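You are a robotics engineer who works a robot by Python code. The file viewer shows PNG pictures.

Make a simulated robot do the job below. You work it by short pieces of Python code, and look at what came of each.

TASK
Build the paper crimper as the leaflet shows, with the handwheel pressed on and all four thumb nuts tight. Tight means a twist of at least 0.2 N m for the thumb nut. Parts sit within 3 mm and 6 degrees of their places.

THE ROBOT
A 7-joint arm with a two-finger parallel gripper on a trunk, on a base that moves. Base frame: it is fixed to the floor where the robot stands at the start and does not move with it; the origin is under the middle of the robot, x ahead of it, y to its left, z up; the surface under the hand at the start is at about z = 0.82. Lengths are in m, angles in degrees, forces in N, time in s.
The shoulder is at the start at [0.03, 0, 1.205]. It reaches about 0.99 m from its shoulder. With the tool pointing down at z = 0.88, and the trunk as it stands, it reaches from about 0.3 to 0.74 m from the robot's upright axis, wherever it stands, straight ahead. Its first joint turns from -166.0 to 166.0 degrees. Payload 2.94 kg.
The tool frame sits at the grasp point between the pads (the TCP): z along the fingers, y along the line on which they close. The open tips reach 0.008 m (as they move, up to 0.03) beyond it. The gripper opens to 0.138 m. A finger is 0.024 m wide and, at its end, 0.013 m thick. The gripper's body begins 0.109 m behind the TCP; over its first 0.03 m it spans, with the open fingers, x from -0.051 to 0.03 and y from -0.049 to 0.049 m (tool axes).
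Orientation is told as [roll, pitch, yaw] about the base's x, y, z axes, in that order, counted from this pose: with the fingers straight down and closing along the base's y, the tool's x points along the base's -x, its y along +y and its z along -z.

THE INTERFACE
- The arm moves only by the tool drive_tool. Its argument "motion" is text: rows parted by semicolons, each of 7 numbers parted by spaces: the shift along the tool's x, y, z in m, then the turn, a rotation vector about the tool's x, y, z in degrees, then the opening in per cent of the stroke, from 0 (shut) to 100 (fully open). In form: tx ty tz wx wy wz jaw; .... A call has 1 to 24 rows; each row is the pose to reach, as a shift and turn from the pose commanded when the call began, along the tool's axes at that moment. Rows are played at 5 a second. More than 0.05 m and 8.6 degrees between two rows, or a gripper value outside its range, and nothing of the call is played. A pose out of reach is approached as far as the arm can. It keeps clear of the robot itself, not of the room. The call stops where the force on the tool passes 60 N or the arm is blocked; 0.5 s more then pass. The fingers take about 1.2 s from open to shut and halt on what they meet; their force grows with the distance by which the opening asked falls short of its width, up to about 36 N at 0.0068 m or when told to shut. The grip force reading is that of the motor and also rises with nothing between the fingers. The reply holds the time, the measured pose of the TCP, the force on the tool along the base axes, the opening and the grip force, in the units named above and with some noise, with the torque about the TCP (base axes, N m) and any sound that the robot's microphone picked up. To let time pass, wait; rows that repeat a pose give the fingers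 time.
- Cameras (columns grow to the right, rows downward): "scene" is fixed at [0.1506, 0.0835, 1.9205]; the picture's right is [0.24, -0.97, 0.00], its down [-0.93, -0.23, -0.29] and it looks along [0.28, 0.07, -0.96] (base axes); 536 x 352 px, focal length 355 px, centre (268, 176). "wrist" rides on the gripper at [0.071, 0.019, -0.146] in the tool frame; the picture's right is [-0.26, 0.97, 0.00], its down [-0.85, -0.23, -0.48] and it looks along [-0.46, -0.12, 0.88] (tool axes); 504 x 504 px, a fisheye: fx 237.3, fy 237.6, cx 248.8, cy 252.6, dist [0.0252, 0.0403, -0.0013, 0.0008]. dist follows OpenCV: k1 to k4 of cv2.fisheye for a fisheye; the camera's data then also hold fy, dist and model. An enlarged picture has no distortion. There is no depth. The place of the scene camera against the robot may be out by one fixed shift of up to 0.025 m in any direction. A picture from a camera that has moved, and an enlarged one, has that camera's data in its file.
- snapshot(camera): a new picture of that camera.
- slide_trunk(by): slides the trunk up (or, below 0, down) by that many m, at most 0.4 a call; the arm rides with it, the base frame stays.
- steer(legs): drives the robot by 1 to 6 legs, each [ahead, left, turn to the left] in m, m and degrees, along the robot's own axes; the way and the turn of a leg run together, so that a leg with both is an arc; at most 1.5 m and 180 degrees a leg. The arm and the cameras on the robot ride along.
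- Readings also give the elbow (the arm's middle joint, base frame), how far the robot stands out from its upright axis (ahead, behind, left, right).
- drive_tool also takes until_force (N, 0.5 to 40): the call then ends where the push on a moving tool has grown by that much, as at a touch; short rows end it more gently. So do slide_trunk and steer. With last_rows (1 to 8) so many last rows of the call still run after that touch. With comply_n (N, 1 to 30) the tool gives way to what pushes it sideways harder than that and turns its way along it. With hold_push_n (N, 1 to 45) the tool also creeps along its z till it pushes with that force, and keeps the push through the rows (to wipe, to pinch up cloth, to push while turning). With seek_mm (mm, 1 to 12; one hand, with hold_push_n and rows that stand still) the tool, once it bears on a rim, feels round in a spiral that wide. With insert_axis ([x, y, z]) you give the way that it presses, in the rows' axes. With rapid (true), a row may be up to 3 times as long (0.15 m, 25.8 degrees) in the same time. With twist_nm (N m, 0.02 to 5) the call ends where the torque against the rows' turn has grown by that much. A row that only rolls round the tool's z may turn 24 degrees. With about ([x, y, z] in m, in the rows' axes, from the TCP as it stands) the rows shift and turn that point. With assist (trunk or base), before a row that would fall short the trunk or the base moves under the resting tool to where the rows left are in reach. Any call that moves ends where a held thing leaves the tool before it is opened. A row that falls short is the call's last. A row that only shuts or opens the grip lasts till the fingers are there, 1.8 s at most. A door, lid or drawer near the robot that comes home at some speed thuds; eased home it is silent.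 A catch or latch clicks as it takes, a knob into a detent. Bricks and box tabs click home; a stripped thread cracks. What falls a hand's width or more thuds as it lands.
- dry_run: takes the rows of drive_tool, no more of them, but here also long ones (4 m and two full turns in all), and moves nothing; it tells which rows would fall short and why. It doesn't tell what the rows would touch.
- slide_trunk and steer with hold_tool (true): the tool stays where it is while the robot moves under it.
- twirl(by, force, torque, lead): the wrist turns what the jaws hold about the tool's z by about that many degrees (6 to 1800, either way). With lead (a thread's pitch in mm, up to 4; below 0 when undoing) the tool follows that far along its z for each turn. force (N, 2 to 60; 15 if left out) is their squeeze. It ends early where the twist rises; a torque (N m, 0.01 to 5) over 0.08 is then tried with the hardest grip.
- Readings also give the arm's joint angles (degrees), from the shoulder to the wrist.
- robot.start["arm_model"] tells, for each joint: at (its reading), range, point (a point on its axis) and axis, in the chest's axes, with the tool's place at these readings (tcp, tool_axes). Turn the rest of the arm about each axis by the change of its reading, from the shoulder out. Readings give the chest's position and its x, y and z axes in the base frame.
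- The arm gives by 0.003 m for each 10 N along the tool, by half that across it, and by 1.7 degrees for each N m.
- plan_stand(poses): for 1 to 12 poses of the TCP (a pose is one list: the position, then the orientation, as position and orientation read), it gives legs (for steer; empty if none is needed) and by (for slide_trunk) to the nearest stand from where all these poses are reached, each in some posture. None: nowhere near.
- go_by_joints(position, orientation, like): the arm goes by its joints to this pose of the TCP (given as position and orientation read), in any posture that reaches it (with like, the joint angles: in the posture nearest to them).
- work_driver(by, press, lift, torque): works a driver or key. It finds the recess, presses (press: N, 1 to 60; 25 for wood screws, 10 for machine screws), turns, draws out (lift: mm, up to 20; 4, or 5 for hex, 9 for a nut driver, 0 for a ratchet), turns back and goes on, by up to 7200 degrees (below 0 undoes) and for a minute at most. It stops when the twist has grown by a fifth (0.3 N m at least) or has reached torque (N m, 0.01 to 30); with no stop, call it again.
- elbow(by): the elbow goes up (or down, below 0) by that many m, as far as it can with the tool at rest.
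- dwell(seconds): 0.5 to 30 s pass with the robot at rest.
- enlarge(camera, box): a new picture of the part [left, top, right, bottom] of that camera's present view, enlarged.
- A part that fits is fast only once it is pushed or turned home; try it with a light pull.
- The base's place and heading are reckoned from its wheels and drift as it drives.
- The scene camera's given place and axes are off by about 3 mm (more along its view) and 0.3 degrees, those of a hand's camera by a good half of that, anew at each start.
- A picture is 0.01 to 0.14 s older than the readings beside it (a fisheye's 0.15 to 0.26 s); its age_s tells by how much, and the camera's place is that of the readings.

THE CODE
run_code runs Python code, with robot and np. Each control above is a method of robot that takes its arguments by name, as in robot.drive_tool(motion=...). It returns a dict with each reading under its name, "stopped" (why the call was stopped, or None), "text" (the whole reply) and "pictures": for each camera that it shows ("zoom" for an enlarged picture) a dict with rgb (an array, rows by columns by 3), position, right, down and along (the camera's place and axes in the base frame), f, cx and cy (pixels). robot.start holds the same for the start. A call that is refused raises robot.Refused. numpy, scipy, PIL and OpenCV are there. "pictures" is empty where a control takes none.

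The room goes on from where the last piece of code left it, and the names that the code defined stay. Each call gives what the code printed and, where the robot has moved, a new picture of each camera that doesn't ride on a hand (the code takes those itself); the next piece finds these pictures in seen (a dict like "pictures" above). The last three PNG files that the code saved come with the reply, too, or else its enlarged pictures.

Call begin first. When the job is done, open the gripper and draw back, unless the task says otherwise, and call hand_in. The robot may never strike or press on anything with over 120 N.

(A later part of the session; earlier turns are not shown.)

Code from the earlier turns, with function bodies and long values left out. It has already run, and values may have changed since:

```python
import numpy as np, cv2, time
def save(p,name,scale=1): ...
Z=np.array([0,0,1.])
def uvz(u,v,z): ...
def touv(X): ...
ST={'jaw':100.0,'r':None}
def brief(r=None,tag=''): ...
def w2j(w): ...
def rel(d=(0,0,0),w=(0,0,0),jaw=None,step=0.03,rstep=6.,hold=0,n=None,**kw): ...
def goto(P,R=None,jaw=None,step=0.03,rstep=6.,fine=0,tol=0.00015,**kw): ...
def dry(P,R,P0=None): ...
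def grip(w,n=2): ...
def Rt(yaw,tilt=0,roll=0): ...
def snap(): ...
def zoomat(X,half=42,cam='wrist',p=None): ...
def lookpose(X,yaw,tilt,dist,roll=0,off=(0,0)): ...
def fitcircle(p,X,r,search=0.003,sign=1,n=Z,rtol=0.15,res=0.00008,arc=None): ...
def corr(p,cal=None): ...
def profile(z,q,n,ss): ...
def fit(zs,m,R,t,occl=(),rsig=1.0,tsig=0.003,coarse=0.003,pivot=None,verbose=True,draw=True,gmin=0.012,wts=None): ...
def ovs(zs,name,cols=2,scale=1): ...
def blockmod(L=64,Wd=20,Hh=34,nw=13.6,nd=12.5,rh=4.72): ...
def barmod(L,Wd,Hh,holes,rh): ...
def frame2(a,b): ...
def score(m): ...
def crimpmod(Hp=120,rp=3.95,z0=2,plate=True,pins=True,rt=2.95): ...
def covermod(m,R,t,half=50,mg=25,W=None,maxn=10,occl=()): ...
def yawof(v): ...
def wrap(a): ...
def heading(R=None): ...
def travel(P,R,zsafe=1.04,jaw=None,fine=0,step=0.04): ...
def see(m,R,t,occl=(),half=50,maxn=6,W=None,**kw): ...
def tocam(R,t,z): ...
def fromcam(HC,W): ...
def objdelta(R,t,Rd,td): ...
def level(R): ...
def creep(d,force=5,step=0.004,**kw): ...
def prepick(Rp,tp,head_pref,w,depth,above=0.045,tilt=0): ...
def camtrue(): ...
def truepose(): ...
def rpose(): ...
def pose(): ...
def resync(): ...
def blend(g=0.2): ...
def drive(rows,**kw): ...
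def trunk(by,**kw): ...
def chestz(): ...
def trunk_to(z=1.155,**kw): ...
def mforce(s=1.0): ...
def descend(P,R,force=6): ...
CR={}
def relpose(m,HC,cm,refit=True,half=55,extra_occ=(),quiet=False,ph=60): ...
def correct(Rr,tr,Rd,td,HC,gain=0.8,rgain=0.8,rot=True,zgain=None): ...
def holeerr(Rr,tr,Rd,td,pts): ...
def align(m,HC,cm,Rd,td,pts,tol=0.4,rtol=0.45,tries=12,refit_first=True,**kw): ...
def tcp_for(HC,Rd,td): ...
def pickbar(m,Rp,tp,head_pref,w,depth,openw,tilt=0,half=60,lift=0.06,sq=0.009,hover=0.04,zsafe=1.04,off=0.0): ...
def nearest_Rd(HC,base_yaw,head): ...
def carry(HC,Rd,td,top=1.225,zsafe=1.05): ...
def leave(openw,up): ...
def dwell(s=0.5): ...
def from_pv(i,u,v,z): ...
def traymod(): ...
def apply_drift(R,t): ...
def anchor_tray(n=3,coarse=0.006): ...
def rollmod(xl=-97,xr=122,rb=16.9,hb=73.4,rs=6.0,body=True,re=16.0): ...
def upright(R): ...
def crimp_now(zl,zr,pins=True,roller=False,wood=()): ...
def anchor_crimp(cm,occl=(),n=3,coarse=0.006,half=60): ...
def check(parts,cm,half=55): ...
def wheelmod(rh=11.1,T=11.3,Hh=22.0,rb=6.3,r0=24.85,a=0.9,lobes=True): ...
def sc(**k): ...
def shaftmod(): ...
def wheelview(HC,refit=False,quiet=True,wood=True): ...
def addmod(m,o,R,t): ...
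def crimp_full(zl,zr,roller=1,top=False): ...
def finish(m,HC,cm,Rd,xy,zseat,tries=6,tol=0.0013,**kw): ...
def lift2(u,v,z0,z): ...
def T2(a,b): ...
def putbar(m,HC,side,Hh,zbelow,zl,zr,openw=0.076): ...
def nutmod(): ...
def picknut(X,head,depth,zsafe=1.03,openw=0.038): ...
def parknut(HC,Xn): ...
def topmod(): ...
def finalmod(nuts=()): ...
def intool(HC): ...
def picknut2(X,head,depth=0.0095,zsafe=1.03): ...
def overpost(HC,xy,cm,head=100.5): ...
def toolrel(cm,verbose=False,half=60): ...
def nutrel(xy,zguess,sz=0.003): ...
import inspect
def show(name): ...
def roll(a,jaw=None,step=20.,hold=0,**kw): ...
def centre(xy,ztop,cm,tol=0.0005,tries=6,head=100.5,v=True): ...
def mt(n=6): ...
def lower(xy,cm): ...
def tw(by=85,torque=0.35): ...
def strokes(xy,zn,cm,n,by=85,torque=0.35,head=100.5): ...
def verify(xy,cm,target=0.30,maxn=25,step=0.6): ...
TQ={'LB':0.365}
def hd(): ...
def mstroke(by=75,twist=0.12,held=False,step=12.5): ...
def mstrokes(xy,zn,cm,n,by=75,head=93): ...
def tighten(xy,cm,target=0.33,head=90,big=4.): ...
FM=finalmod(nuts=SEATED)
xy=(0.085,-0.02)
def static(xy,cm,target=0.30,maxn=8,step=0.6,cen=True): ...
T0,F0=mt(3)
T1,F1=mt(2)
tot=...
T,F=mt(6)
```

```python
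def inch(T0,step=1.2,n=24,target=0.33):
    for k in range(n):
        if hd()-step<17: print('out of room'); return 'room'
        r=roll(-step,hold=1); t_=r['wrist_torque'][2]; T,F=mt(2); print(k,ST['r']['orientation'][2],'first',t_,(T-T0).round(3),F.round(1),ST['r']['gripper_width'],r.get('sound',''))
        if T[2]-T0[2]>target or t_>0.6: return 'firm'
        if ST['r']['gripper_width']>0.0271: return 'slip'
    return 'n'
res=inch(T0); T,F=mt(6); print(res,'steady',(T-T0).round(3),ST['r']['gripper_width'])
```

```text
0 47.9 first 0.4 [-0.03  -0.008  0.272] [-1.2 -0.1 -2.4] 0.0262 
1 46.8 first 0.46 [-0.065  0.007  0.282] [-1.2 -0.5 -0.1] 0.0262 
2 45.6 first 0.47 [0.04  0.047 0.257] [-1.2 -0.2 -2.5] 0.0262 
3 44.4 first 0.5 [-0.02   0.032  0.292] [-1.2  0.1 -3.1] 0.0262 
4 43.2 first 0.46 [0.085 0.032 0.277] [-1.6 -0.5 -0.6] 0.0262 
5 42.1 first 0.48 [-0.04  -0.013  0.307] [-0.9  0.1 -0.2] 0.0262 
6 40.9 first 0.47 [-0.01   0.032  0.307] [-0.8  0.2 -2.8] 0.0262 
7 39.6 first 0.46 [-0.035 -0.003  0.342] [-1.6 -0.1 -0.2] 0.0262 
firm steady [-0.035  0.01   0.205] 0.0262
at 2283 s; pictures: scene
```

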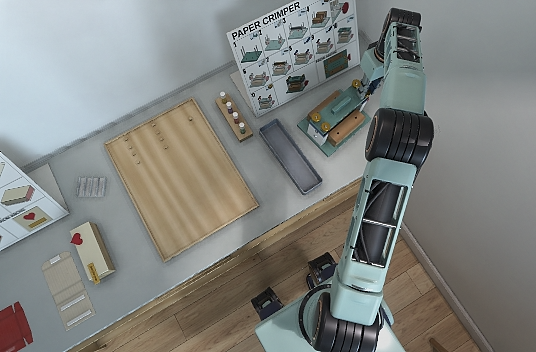

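```python
FLAT=hd()+2.0; print('flat near',FLAT)
roll(0.4,hold=1); grip(0.036,4); dwell(); brief(tag='open')
trunk(0.03); rel(Z*0.012); roll(55.5-hd(),jaw=w2j(0.075),hold=4); brief(tag='up')
SEATED=[(-85,20),(85,20),(-85,-20),(85,-20)]; FM=finalmod(nuts=SEATED)
NAMES=dict(zip(['LB','RB','LF','RF'],SEATED))
def nutviews(names,half=22):
    dwell(0.7); W=corr(snap()); Rc,tc,zs,i=see(FM,CR['R'],CR['t'],rsig=0.15,half=60,W=W,maxn=4,verbose=False); out={}
    for n in names:
        X=Rc@np.array([*NAMES[n],119.2])/1e3+tc; z=corr(zoomat(X,half,p=W)); out[n]=(z,Rc,tc,X)
    return out
OBS=[]
goto(CR['t']+CR['R']@np.array([0.085,0.0,0.185]),Rt(55.5)); o=nutviews(['RB','RF']); OBS.append(o)
save(np.hstack([o[n][0]['rgb'] for n in o]),'a.png')
```

```text
flat near 42.162673587277965
open t 2286.1 uvz [0.5882 0.4869 0.9735] o [-0.1, -0.4, 39.7] F [-0.04, -0.26, 0.23] T [0.0, 0.01, 0.0] w 0.036 g 0.1  
up t 2288.8 uvz [0.5868 0.4871 1.0166] o [0.0, -0.3, 54.9] F [-0.11, -0.23, 0.09] T [0.01, 0.0, 0.0] w 0.0754 g 0.1  joints allow a turn about the tool's z of: [250.0, -130.0]
at 2290 s; pictures: scene, a.png
```

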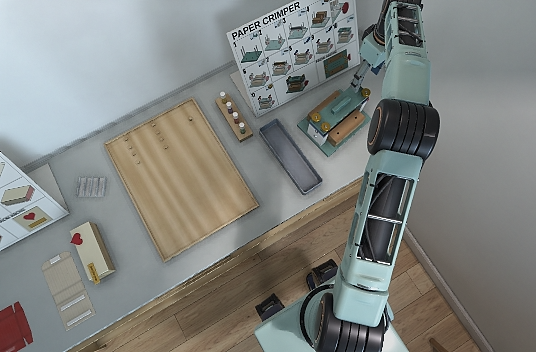

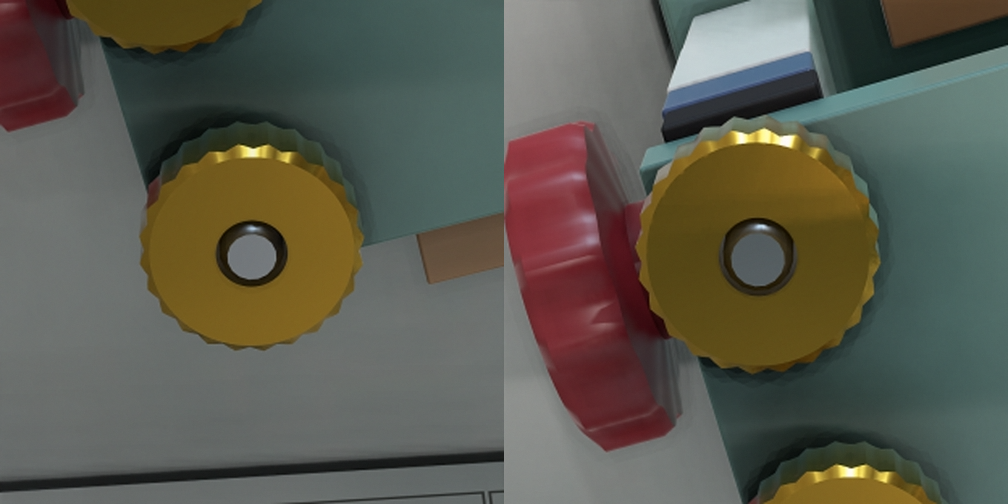

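```python
def offs(o,draw=None):
    res={}
    for n,(z,Rc,tc,X) in o.items():
        C1,r1,s1,d1=fitcircle(z,X,0.00435,search=0.0012,sign=1,rtol=0.06,res=0.00004)
        c=np.array(z['position']); hdir=(C1-c); tan=np.linalg.norm(hdir[:2])/abs(hdir[2]); hdir=hdir*[1,1,0]/np.linalg.norm(hdir[:2])
        C2,r2,s2,d2=fitcircle(z,C1+hdir*tan*0.0008,0.0030,search=0.0009,sign=-1,rtol=0.12,res=0.00004)
        C3,r3,s3,d3=fitcircle(z,C1,0.0122,search=0.0006,sign=0,rtol=0.06,res=0.00008)
        res[n]=(Rc.T@(C2-C1)*1e3,Rc.T@hdir*tan,Rc.T@(C2-C3)*1e3)
        print(n,'r %.2f %.2f %.2f'%(r1*1e3,r2*1e3,r3*1e3),'off',res[n][0][:2].round(2),res[n][2][:2].round(2),'tan',res[n][1][:2].round(2),'h %.2f %.2f'%((C2-C1)@hdir/tan*1e3,(C2-C3)@hdir/tan*1e3))
        if draw is not None: draw+= [cv2.resize(d,(300,300)) for d in (d1,d2,d3)]
    return res
offs(OBS[0])
goto(uvz(0.45,0.44,1.05),Rt(75,10),jaw=100); trunk_to(1.17)
P,R=lookpose(CR['t']+Z*0.06,55.5,48,0.29); print(touv(P),dry(P,R)); goto(P,R); brief(tag='look')
o=nutviews(['LB','RB','LF','RF'],20); OBS.append(o); dd=[]; offs(o,dd)
save(np.vstack([np.hstack([o[n][0]['rgb'] for n in ('LB','RB')]),np.hstack([o[n][0]['rgb'] for n in ('LF','RF')])]),'a.png')
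save(np.vstack([np.hstack(dd[:6]),np.hstack(dd[6:])]),'b.png'); save(snap()['rgb'],'c.png')
```

```text
RB r 4.36 3.02 12.49 off [0.09 0.42] [0.1  0.43] tan [0.09 0.43] h 0.98 1.01
RF r 4.04 3.00 12.49 off [0.24 0.64] [0.11 0.27] tan [0.09 0.24] h 2.67 1.15
[0.5165 0.3856 0.971 ] every row is in reach
look t 2295.0 uvz [0.5177 0.3852 0.9731] o [-0.3, -48.1, 55.4] F [-0.4, 1.0, 0.2] T [-0.01, 0.04, 0.04] w 0.1376 g 0.1  joints allow a turn about the tool's z of: [310.0, -140.0]
LB r 4.33 3.12 12.68 off [-0.95  3.84] [-1.02  3.84] tan [-1.02  4.6 ] h 0.84 0.84
RB r 4.33 3.14 12.53 off [1.52 4.29] [1.33 4.04] tan [1.73 4.56] h 0.93 0.87
LF r 4.36 3.05 12.71 off [-1.01  3.76] [-0.88  3.66] tan [-1.03  3.94] h 0.96 0.92
RF r 4.36 3.05 12.52 off [1.88 4.35] [1.83 4.15] tan [1.72 3.91] h 1.11 1.06
at 2296 s; pictures: scene, a.png, b.png, c.png
```

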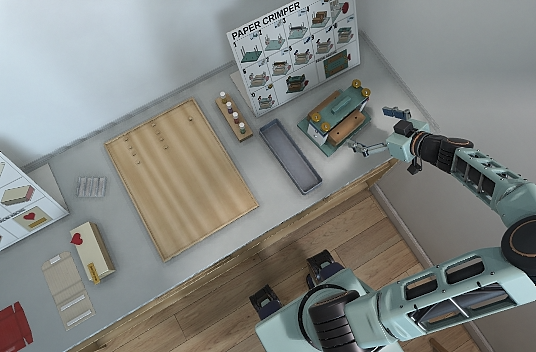

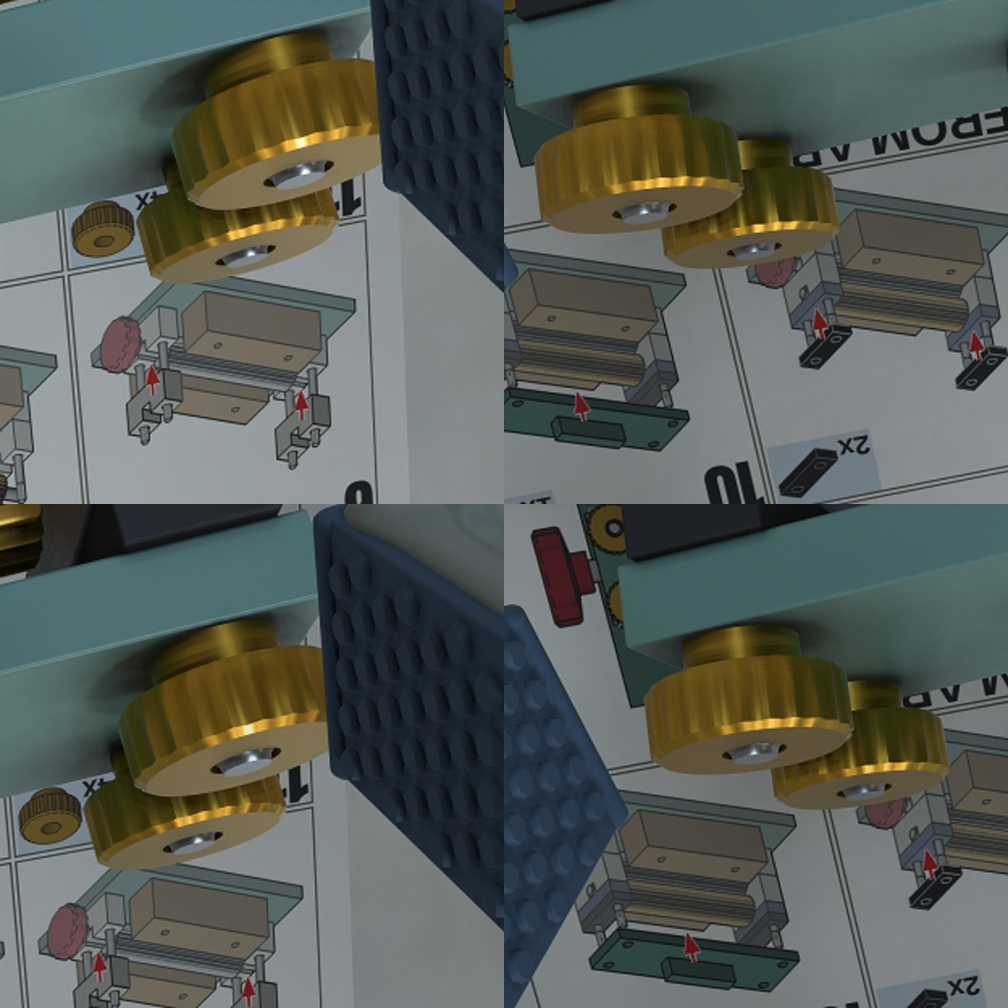

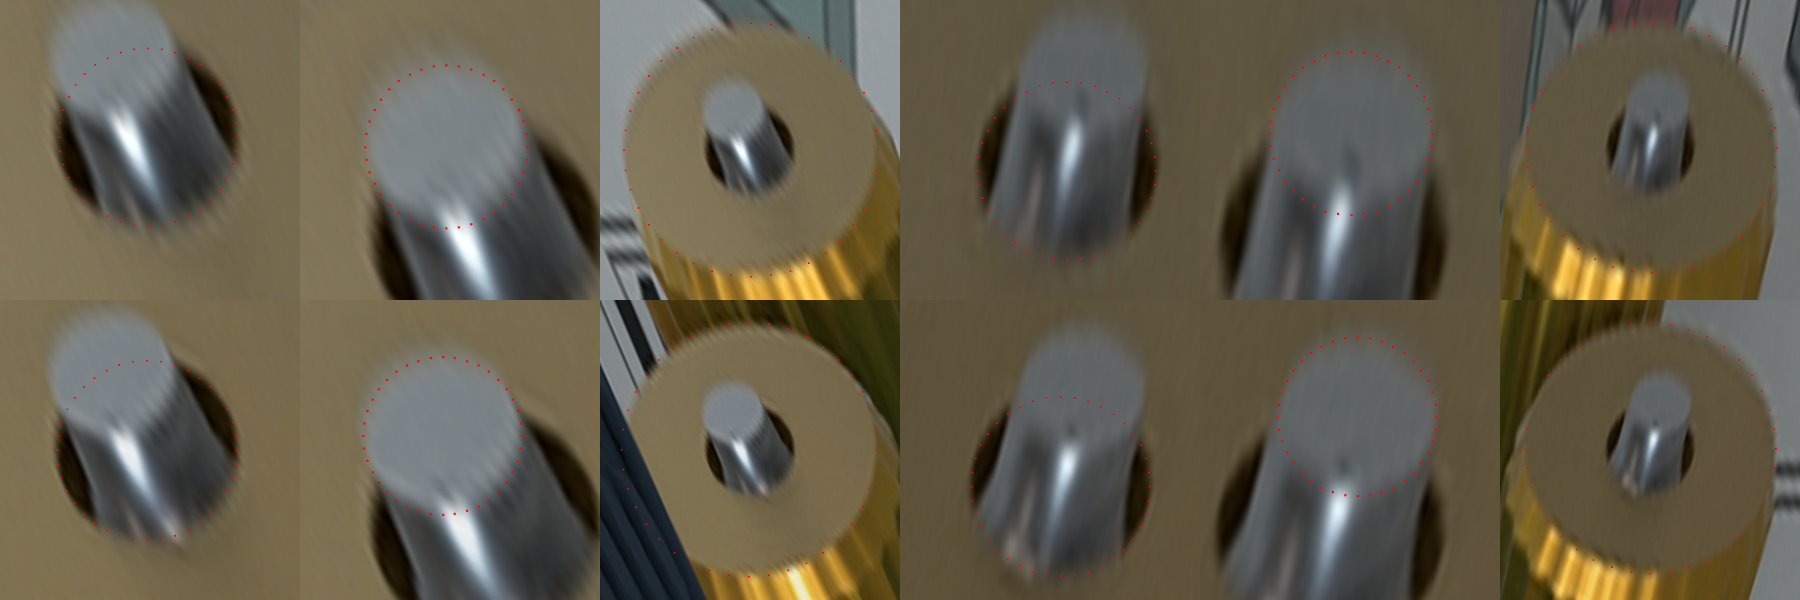

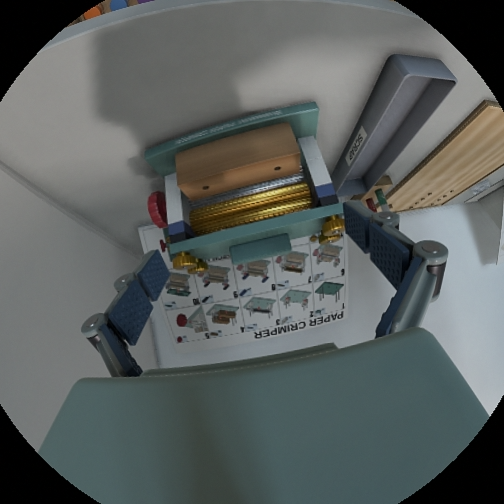

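```python
print('elbow',touv(np.array(ST['r']['elbow'])),ST['r']['stands out'],ST['r']['joint angles'])
print(dry(uvz(0.45,0.44,1.05),Rt(75,10)))
goto(uvz(0.45,0.44,1.05),Rt(75,10)); brief(tag='back'); print('elbow',touv(np.array(ST['r']['elbow'])),ST['r']['joint angles'],chestz())
def tonut(xy,head,zt=0.1187):
    P=CR['t']+CR['R']@np.array([xy[0],xy[1],zt+0.0197])
    p=pose()[0]
    if p[2]<P[2]+0.028: trunk(P[2]+0.03-p[2])
    goto([*pose()[0][:2],max(pose()[0][2],1.03)],jaw=w2j(0.036))
    goto([P[0],P[1],1.03],Rt(head),step=0.04,rstep=8); 
    dz=1.215-chestz()
    if abs(dz)>0.004:
        if dz<0: goto(pose()[0]-Z*dz)
        trunk(dz)
    goto(P+Z*0.022,Rt(head),hold=2); dwell(0.5)
    for k in range(5):
        Rr,pt=toolrel(FM); e=np.array([xy[0],xy[1],zt+0.0197+0.022])-pt; print('  above err',(e*1e3).round(2),ST['r']['gripper_width'])
        if np.linalg.norm(e[:2])<0.001 and abs(e[2])<0.0015: break
        assert np.linalg.norm(e)<0.008
        rel(CR['R']@e*0.9,hold=1); dwell(0.5)
    r=trunk(-0.022+e[2],until_force=3); brief(tag='down'); assert not r['stopped']
    print('elbow',touv(np.array(ST['r']['elbow'])),ST['r']['joint angles'])
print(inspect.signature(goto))
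```

```text
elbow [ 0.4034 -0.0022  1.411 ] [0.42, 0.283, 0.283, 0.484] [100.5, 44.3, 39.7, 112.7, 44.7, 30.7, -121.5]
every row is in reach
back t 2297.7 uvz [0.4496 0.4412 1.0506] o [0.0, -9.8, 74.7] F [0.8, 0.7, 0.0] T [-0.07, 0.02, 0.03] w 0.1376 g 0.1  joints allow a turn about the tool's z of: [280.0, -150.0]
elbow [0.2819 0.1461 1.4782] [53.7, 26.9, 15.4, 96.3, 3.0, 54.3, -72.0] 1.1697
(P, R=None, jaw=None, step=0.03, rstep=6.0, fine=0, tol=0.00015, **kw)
at 2298 s; pictures: scene
```

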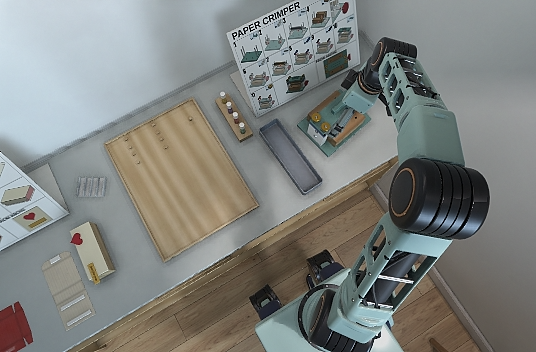

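```python
def test(xy,step=1.0,n=10,target=0.33):
    centre(xy,0.1187,FM,tol=0.0005,v=False)
    T0,F0=mt(3); grip(0.0,4); T1,F1=mt(2); print('head',round(hd(),1),'gripped',(T1-T0).round(3),F1.round(1),ST['r']['gripper_width'],ST['r']['finger_force'])
    res=inch(T0,step,n,target)
    seq=[round(dwell(0.5)['wrist_torque'][2]-T0[2],2) for k in range(10)]; print(res,'at rest',[float(x) for x in seq],ST['r']['gripper_width'])
    return T0,np.mean(seq[4:])
def release():
    roll(0.4,hold=1); grip(0.036,4); dwell(); brief(tag='open')
    Rr,pt=toolrel(FM); Rc,tc,i=CR['last']; print('crimper',touv(tc).round(4),round(yawof(Rc[:,0]),2))
xy=(-0.085,-0.02); tonut(xy,65.5)
T0,t=test(xy); TQ['LF2']=t; release(); save(snap()['rgb'],'a.png')
```

```text
above err [1.86 1.07 0.76] 0.0363
  above err [-1.59 -0.3   0.12] 0.0363
  above err [ 0.82 -0.29  0.29] 0.0363
down t 2306.5 uvz [0.4198 0.4567 0.9765] o [-0.2, 0.0, 65.5] F [-0.2, -0.4, 0.4] T [0.04, 0.0, 0.01] w 0.0363 g 0.1  
elbow [0.2847 0.2171 1.4657] [39.9, 36.4, 8.8, 97.8, -7.4, 46.2, -48.7]
head 65.5 gripped [-0.032 -0.08  -0.037] [ 2.1 -0.8  0.2] 0.0256 36.0
0 64.5 first 0.08 [-0.037 -0.06   0.093] [ 1.5 -2.4  0.4] 0.0256 
1 63.8 first 0.19 [-0.082 -0.01   0.128] [ 1.3 -2.5  2. ] 0.0256 
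2 63.0 first 0.22 [-0.142 -0.125  0.198] [ 3.2 -2.   2.2] 0.0256 
3 62.2 first 0.4 [-0.122 -0.105  0.358] [ 2.7 -2.4  3.8] 0.0256 
firm at rest [0.33, 0.35, 0.31, 0.31, 0.27, 0.29, 0.32, 0.3, 0.33, 0.29] 0.0256
open t 2324.4 uvz [0.4203 0.4574 0.9735] o [0.2, 0.1, 61.7] F [-0.2, 0.26, -0.14] T [-0.01, -0.06, -0.03] w 0.0355 g 0.0  
crimper [0.5001 0.4898 0.8372] -34.69
at 2324 s; pictures: scene, a.png
```

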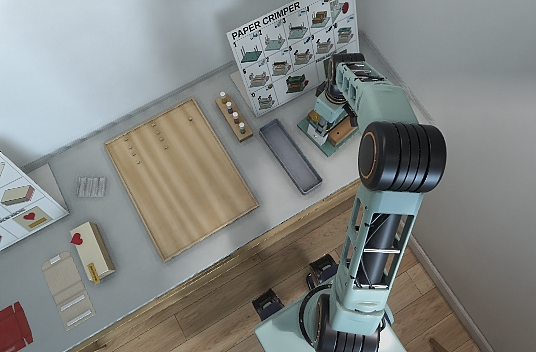

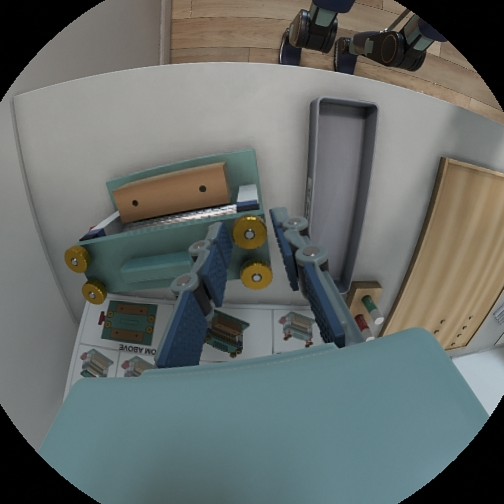

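```python
xy=(-0.085,0.02); tonut(xy,84)
T0,t=test(xy,n=14); TQ['LB2']=t; release()
xy=(0.085,0.02); tonut(xy,69)
T0,t=test(xy,n=14); TQ['RB2']=t; release(); save(snap()['rgb'],'a.png'); print(TQ)
```

```text
above err [ 0.02  0.54 -1.27] 0.0355
down t 2331.9 uvz [0.4149 0.4948 0.9751] o [0.1, -0.1, 84.1] F [-0.4, 0.4, 0.8] T [-0.01, -0.01, 0.0] w 0.0355 g 0.1  
elbow [0.2926 0.2307 1.4472] [39.7, 40.5, 12.9, 90.5, -10.6, 50.3, -62.6]
head 84.0 gripped [ 0.018 -0.053 -0.063] [ 2.5  0.4 -0. ] 0.026 35.4
0 82.9 first 0.02 [ 0.023 -0.053 -0.008] [ 0.6 -0.1  0.1] 0.0253 
1 82.1 first 0.12 [ 0.003 -0.028  0.062] [ 2.5  0.2 -0.1] 0.0253 
2 81.2 first 0.14 [ 0.008 -0.058  0.087] [ 2.9  0.1 -0.2] 0.0253 
3 80.1 first 0.2 [ 0.003 -0.023  0.082] [3.4 0.3 0. ] 0.0253 
4 79.5 first 0.26 [ 0.038 -0.023  0.247] [2.7 0.3 0.4] 0.0253 
5 78.6 first 0.4 [-0.032 -0.023  0.362] [ 0.6 -0.2  0.3] 0.0253 
firm at rest [0.34, 0.36, 0.37, 0.31, 0.28, 0.33, 0.28, 0.24, 0.24, 0.22] 0.0253
open t 2353.0 uvz [0.4136 0.4956 0.9748] o [-0.2, -0.2, 78.4] F [-0.52, -0.08, 0.11] T [0.0, 0.01, 0.01] w 0.0356 g 0.2  
crimper [0.4999 0.4905 0.8365] -34.75
  above err [0.02 1.44 0.42] 0.0356
  above err [-0.41 -0.45  0.21] 0.0356
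down t 2362.1 uvz [0.5801 0.5267 0.977 ] o [0.1, 0.1, 68.9] F [-0.3, -0.6, 0.5] T [-0.01, -0.02, -0.02] w 0.0356 g 0.1  
elbow [0.3648 0.2641 1.3373] [45.1, 61.3, 8.8, 49.5, -8.3, 69.8, -62.5]
head 69.0 gripped [ 0.002  0.012 -0.002] [ 0.4 -0.   0.4] 0.0255 35.6
0 68.4 first 0.21 [ 0.022 -0.008  0.208] [ 0.2 -0.3  0.1] 0.0255 
1 67.5 first 0.38 [-0.018 -0.028  0.328] [ 0.   0.  -0.2] 0.0255 
2 66.8 first 0.55 [ 0.012 -0.018  0.468] [ 0.2 -0.1 -0. ] 0.0256 
firm at rest [0.45, 0.46, 0.45, 0.41, 0.42, 0.42, 0.44, 0.45, 0.43, 0.4] 0.0256
open t 2378.3 uvz [0.5815 0.5269 0.975 ] o [0.1, 0.0, 66.1] F [-0.25, -0.08, -0.09] T [0.01, -0.02, 0.0] w 0.0359 g 0.1  
crimper [0.5003 0.4913 0.836 ] -34.8
{'LB': 0.365, 'RB': np.float64(0.3691666666666667), 'LF': np.float64(0.355), 'RF': np.float64(0.16), 'LF2': np.float64(0.30000000000000004), 'LB2': np.float64(0.265), 'RB2': np.float64(0.4266666666666667)}
at 2378 s; pictures: scene, a.png
```

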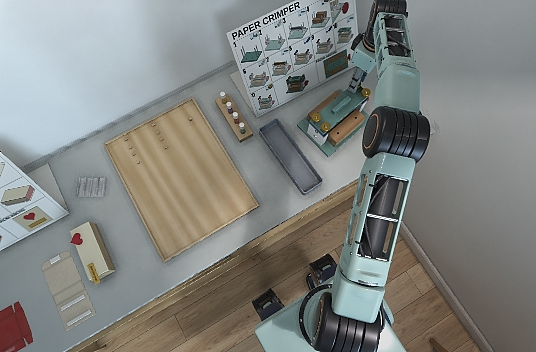

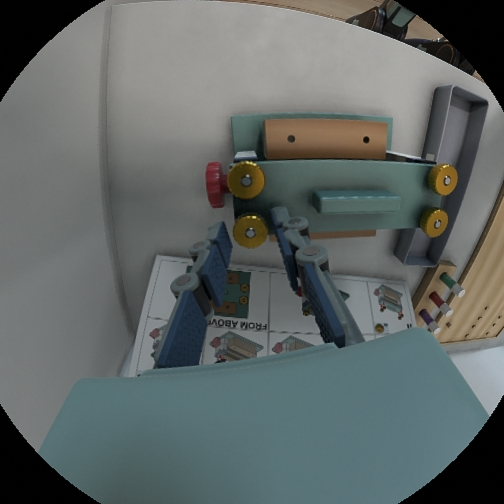

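```python
xy=(0.085,-0.02); tonut(xy,89)
T0,t=test(xy,step=1.0,n=30,target=0.36); TQ['RF2']=t; print(TQ)
```

```text
above err [-1.08  2.17  1.07] 0.0356
  above err [-0.41 -0.7  -1.08] 0.0356
down t 2386.5 uvz [0.5877 0.4886 0.9738] o [-0.1, 0.1, 88.8] F [0.3, -0.3, -0.3] T [-0.01, 0.02, 0.03] w 0.0356 g 0.1  
elbow [0.3741 0.2355 1.3681] [50.5, 56.3, 12.6, 59.8, -11.7, 64.9, -82.7]
head 88.9 gripped [-0.038  0.005 -0.01 ] [ 2.6  0.3 -0.2] 0.0257 36.2
0 88.1 first 0.26 [-0.018 -0.02   0.195] [2.8 0.3 0.2] 0.0257 
1 87.3 first 0.26 [-0.043 -0.085  0.21 ] [ 0.1  0.1 -0.2] 0.0257 
2 86.4 first 0.32 [ 0.032 -0.04   0.275] [2.8 0.2 0.1] 0.0257 
3 85.6 first 0.5 [ 0.007 -0.005  0.48 ] [-0.1  1.7  2.4] 0.0259 
firm at rest [0.42, 0.47, 0.46, 0.46, 0.45, 0.46, 0.45, 0.42, 0.43, 0.42] 0.0259
{'LB': 0.365, 'RB': np.float64(0.3691666666666667), 'LF': np.float64(0.355), 'RF': np.float64(0.16), 'LF2': np.float64(0.30000000000000004), 'LB2': np.float64(0.265), 'RB2': np.float64(0.4266666666666667), 'RF2': np.float64(0.4383333333333333)}
at 2403 s; pictures: scene, 5803_zoom.png, 5804_zoom.png, 5805_zoom.png
```

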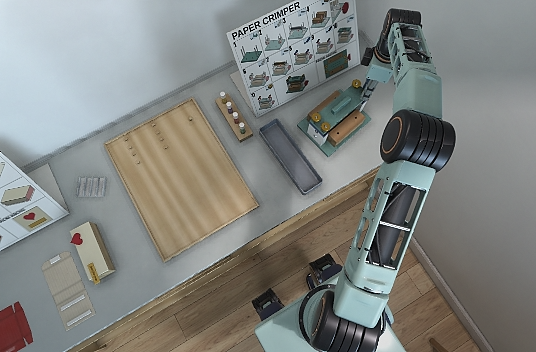

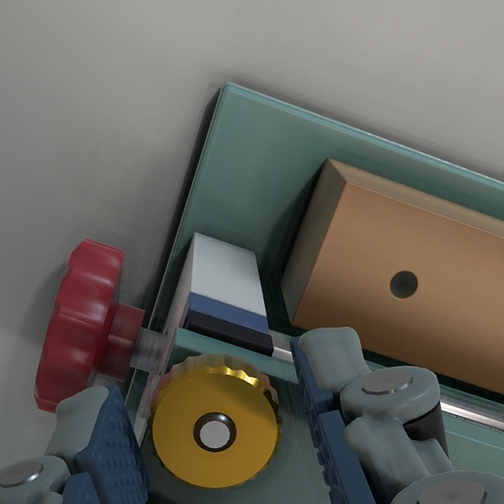

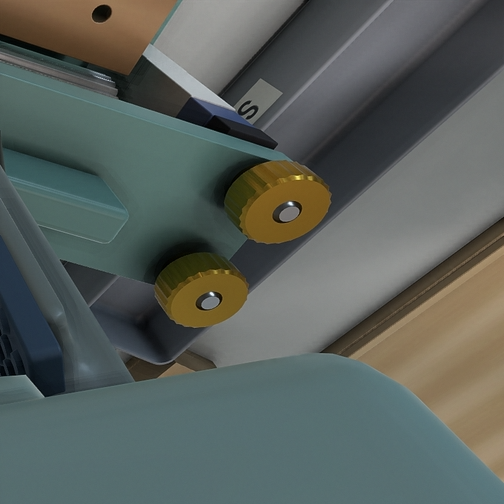

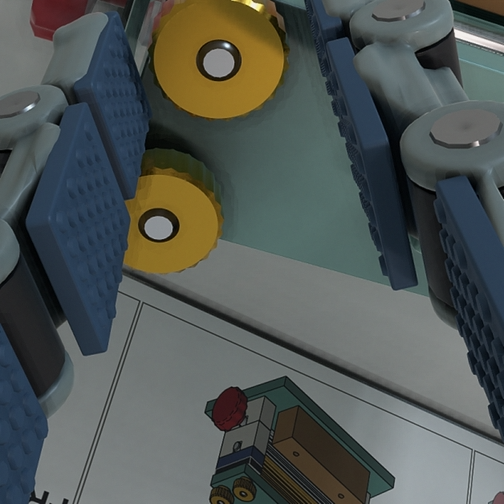

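```python
def snug(T0,n=30,step=0.9,lim=0.53):
    fs=[]; res='n'
    for k in range(n):
        if hd()-step<17: res='room'; break
        r=roll(-step,hold=1); t_=r['wrist_torque'][2]-T0[2]; fs.append(t_); T,F=mt(2)
        print(k,ST['r']['orientation'][2],'first %.2f'%t_,'then %.2f'%(T[2]-T0[2]),F.round(1),ST['r']['gripper_width'],[v for kk,v in r.items() if 'sound' in kk or 'heard' in kk])
        if t_>lim+0.05 or (len(fs)>1 and np.mean(fs[-2:])>lim) or T[2]-T0[2]>lim-0.04: res='firm'; break
        if ST['r']['gripper_width']>0.0269: res='slip'; break
    seq=[round(dwell(0.5)['wrist_torque'][2]-T0[2],2) for k in range(10)]; print(res,'at rest',[float(x) for x in seq],ST['r']['gripper_width'])
    return np.mean(seq[4:])
TQ['RF3']=snug(T0,n=20); release(); save(snap()['rgb'],'a.png')
```

```text
0 84.9 first 0.55 then 0.58 [0.4 0.4 0.4] 0.0259 []
firm at rest [0.53, 0.53, 0.52, 0.52, 0.51, 0.47, 0.5, 0.51, 0.47, 0.49] 0.0259
open t 2411.8 uvz [0.5871 0.4876 0.9745] o [0.3, -0.2, 84.4] F [0.07, -0.13, 0.26] T [0.05, -0.03, -0.02] w 0.0361 g 0.0  
crimper [0.4994 0.4912 0.8365] -34.74
at 2412 s; pictures: scene, a.png
```

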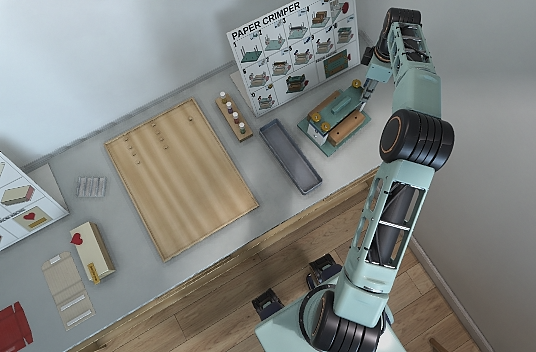

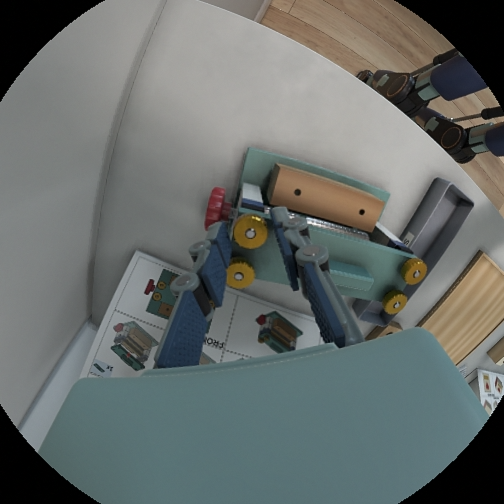

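```python
def final(xy,head):
    tonut(xy,head); centre(xy,0.1187,FM,tol=0.0005,v=False)
    T0,F0=mt(3); grip(0.0,4); T1,F1=mt(2); print('head',round(hd(),1),'gripped',(T1-T0).round(3),F1.round(1),ST['r']['gripper_width'])
    t=snug(T0,n=40,lim=0.50); release(); return t
TQ['LF3']=final((-0.085,-0.02),65); save(snap()['rgb'],'a.png')
```

```text
above err [-1.07  1.19  2.32] 0.0361
  above err [ 0.6  -0.4   0.41] 0.0361
down t 2420.4 uvz [0.4199 0.4566 0.9761] o [-0.1, 0.2, 64.8] F [0.6, 0.2, 0.2] T [0.02, 0.02, 0.03] w 0.0361 g 0.1  
elbow [0.2869 0.2176 1.4634] [39.6, 36.6, 8.5, 97.6, -7.2, 46.5, -48.1]
head 64.9 gripped [ 0.017 -0.023 -0.048] [ 1.4 -0.6  0.4] 0.0253
0 64.3 first 0.11 then 0.08 [ 0.4 -0.1 -0. ] 0.0253 []
1 63.5 first 0.18 then 0.15 [-0.1 -0.3  0.1] 0.0253 []
2 62.5 first 0.30 then 0.29 [-0.1 -0.  -0. ] 0.0253 []
3 61.9 first 0.38 then 0.38 [ 0.5 -2.2 -0.1] 0.0253 []
4 61.2 first 0.43 then 0.46 [ 0.1 -0.3 -0.2] 0.026 []
5 60.2 first 0.52 then 0.58 [ 2.5 -0.1  0. ] 0.026 []
firm at rest [0.56, 0.52, 0.52, 0.48, 0.5, 0.46, 0.48, 0.45, 0.44, 0.43] 0.026
open t 2443.4 uvz [0.4204 0.4562 0.9753] o [-0.1, 0.0, 59.8] F [-0.33, 0.02, -0.14] T [-0.01, 0.03, 0.0] w 0.0362 g 0.1  
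crimper [0.4999 0.4903 0.8362] -34.73
at 2443 s; pictures: scene, a.png
```

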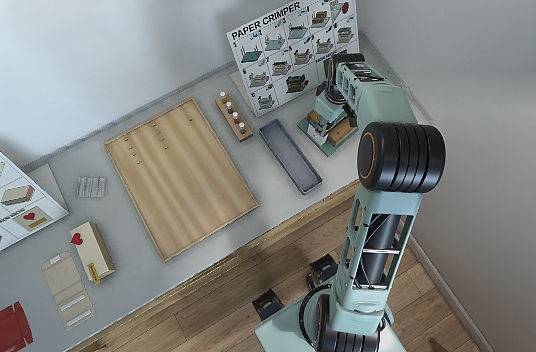

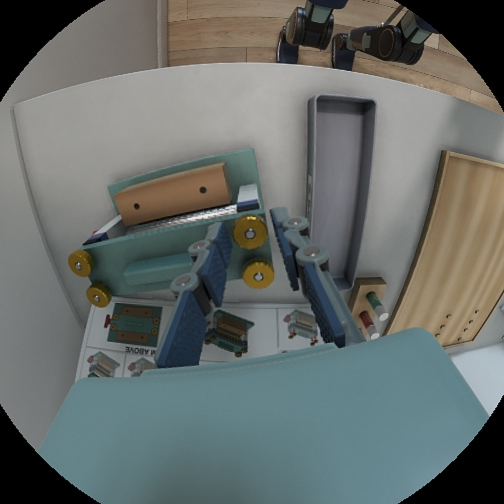

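```python
TQ['LB3']=final((-0.085,0.02),82); save(snap()['rgb'],'a.png'); print(TQ)
```

```text
above err [ 0.18 -1.34 -0.68] 0.0362
  above err [-1.26  0.08  0.43] 0.0362
  above err [-0.32  1.18 -0.33] 0.0362
  above err [0.68 0.26 0.73] 0.0362
down t 2454.0 uvz [0.4133 0.4948 0.9746] o [0.1, 0.2, 81.6] F [-0.5, 0.6, 0.3] T [0.02, -0.03, -0.01] w 0.0362 g 0.1  
elbow [0.2917 0.2355 1.4455] [39.0, 40.8, 12.2, 90.5, -10.6, 49.9, -59.8]
head 81.6 gripped [-0.013  0.012 -0.03 ] [-0.8  0.9  0.3] 0.0256
0 81.1 first 0.04 then 0.04 [ 0.3 -2.4  2.2] 0.0256 []
1 80.2 first 0.18 then 0.09 [ 0.2  0.  -0.1] 0.0256 []
2 79.7 first 0.25 then 0.22 [ 0.   0.1 -0. ] 0.0256 []
3 78.8 first 0.36 then 0.31 [ 0.6 -2.2 -0.2] 0.0256 []
4 78.0 first 0.46 then 0.41 [ 2.6 -1.9 -0.2] 0.0256 []
5 77.4 first 0.52 then 0.49 [ 3.1 -1.5 -0.3] 0.0259 []
firm at rest [0.48, 0.46, 0.48, 0.47, 0.43, 0.47, 0.43, 0.45, 0.44, 0.46] 0.0259
open t 2480.3 uvz [0.4124 0.4968 0.9737] o [-0.3, -0.2, 76.9] F [0.03, -0.2, 0.13] T [0.01, -0.04, -0.02] w 0.0363 g 0.1  
crimper [0.4993 0.4897 0.8365] -34.77
{'LB': 0.365, 'RB': np.float64(0.3691666666666667), 'LF': np.float64(0.355), 'RF': np.float64(0.16), 'LF2': np.float64(0.30000000000000004), 'LB2': np.float64(0.265), 'RB2': np.float64(0.4266666666666667), 'RF2': np.float64(0.4383333333333333), 'RF3': np.float64(0.4916666666666667), 'LF3': np.float64(0.46), 'LB3': np.float64(0.4466666666666666)}
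at 2480 s; pictures: scene, a.png
```

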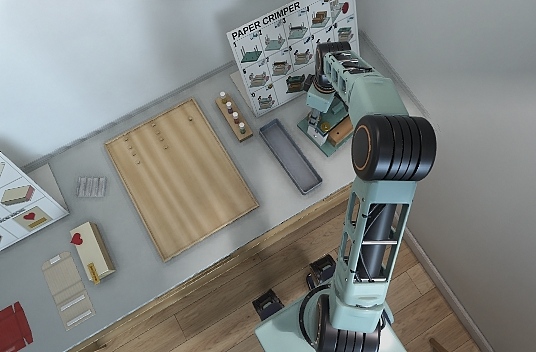

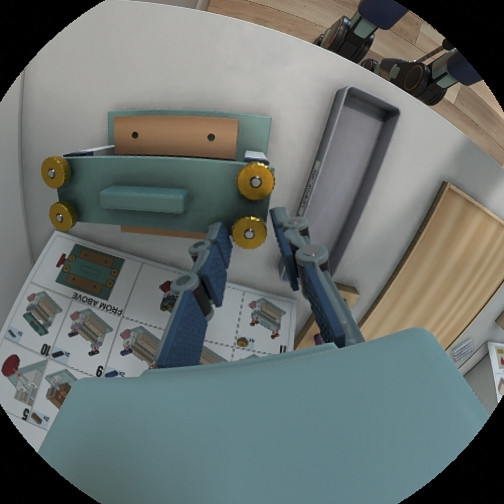

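```python
trunk(0.03); rel(Z*0.035); brief(tag='up')
goto(uvz(0.45,0.44,1.08),Rt(75,10),jaw=100); trunk_to(1.17); goto(uvz(0.45,0.44,1.05),Rt(75,10))
P,R=lookpose(CR['t']+Z*0.06,55.5,48,0.29); print(dry(P,R)); goto(P,R); dwell(0.8); brief(tag='look')
W=corr(snap()); z=zoomat(CR['t']+Z*0.06+CR['R'][:,0]*0.012,115,p=W)
zl=zoomat(CR['t']+CR['R']@np.array([-0.07,-0.02,0.065]),60,p=W); zr=zoomat(CR['t']+CR['R']@np.array([0.08,-0.02,0.065]),60,p=W)
save(cv2.resize(z['rgb'][::-1,::-1],(1000,1000),interpolation=cv2.INTER_CUBIC),'a.png'); save(np.hstack([zl['rgb'][::-1,::-1],zr['rgb'][::-1,::-1]]),'b.png')
show('check'); show('finalmod')
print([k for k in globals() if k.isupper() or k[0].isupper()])
```

```text
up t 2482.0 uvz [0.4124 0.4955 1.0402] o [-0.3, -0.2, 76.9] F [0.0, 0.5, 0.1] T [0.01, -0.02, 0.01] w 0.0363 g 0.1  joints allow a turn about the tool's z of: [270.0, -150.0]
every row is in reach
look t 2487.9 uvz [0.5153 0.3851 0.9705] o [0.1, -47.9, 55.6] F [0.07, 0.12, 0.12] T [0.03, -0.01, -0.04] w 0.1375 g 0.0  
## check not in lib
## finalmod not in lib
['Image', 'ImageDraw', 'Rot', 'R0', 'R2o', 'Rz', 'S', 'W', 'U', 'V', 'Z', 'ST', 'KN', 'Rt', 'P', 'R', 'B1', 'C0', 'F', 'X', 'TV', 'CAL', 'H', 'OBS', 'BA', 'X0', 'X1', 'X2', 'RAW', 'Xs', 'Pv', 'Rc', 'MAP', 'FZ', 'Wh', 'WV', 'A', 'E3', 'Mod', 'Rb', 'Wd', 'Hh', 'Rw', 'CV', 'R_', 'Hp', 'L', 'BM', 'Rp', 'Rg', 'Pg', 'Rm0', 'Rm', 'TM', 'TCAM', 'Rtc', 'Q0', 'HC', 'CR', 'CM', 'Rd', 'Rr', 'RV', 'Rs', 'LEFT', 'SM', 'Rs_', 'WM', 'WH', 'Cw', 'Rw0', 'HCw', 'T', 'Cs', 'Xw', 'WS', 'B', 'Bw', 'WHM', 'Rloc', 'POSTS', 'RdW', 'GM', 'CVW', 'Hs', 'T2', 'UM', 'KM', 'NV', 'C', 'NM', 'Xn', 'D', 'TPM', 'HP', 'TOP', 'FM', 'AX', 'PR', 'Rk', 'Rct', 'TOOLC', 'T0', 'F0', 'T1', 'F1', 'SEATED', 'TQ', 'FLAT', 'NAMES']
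at 2488 s; pictures: scene, a.png, b.png
```

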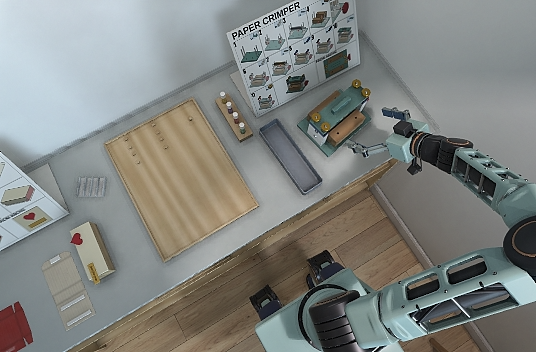

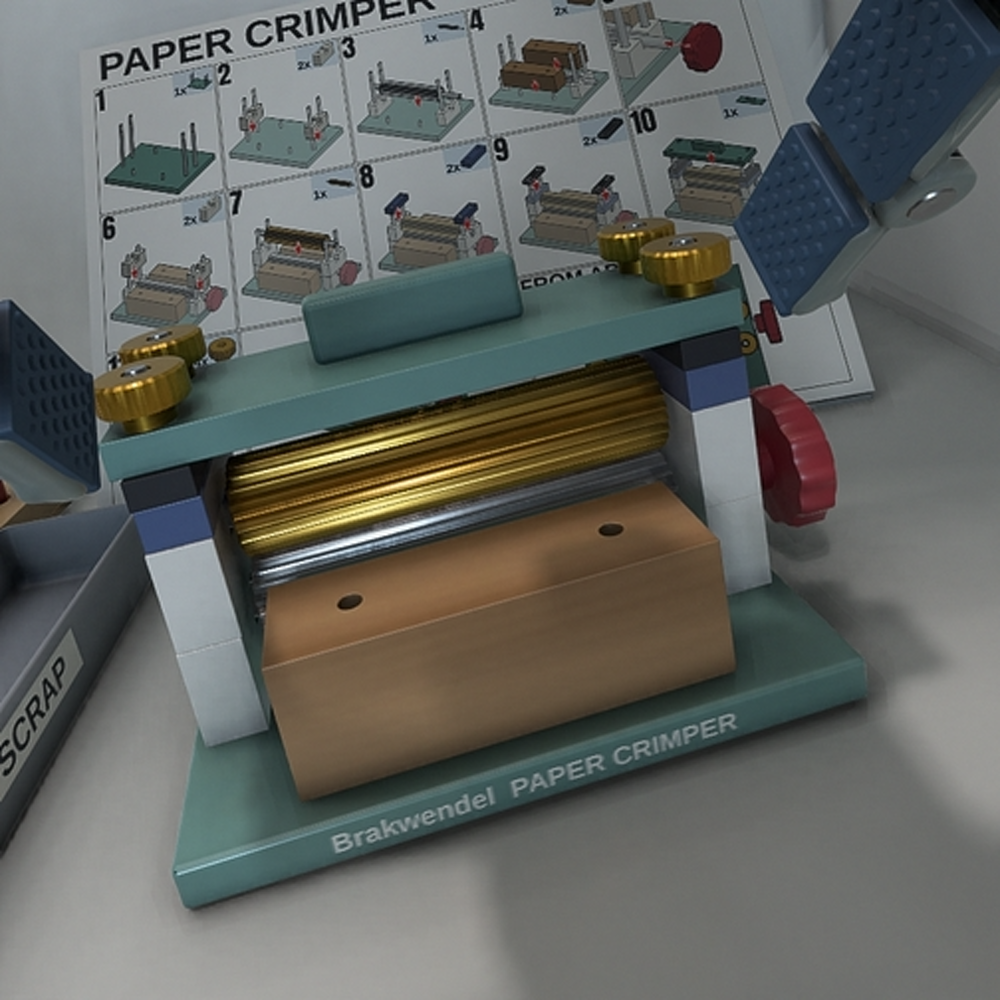

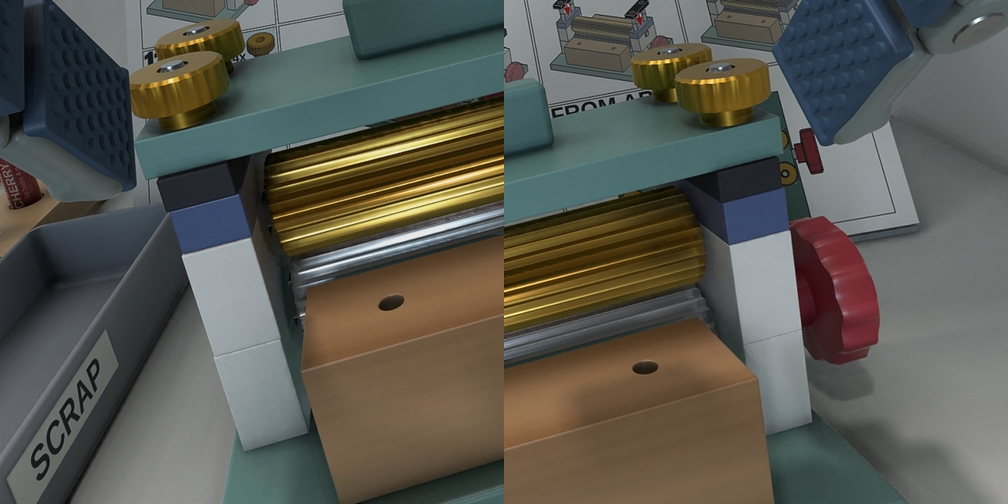

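```python
goto(uvz(0.45,0.44,1.05),Rt(75,10))
print(dry(uvz(0.16,0.38,1.10),Rt(55)))
goto(uvz(0.16,0.38,1.10),Rt(55),jaw=100,step=0.04); dwell(1.0); brief(tag='clear')
s0=robot.start['pictures']['scene']['rgb']; s1=robot.snapshot(camera='scene')['pictures']['scene']['rgb']
save(cv2.resize(np.vstack([s0,s1]),None,fx=2,fy=2,interpolation=cv2.INTER_CUBIC),'a.png')
z=robot.enlarge(camera='scene',box=[210,0,390,180])['pictures']['zoom']['rgb']; save(cv2.resize(z,None,fx=2,fy=2,interpolation=cv2.INTER_CUBIC),'b.png')
save(cv2.resize(snap()['rgb'],None,fx=2,fy=2,interpolation=cv2.INTER_CUBIC),'c.png')
```

```text
every row is in reach
clear t 2492.8 uvz [0.1593 0.3779 1.0979] o [0.4, -0.2, 54.8] F [0.07, 0.04, 0.26] T [-0.05, -0.02, 0.03] w 0.1375 g 0.0
at 2493 s; pictures: scene, a.png, b.png, c.png
```

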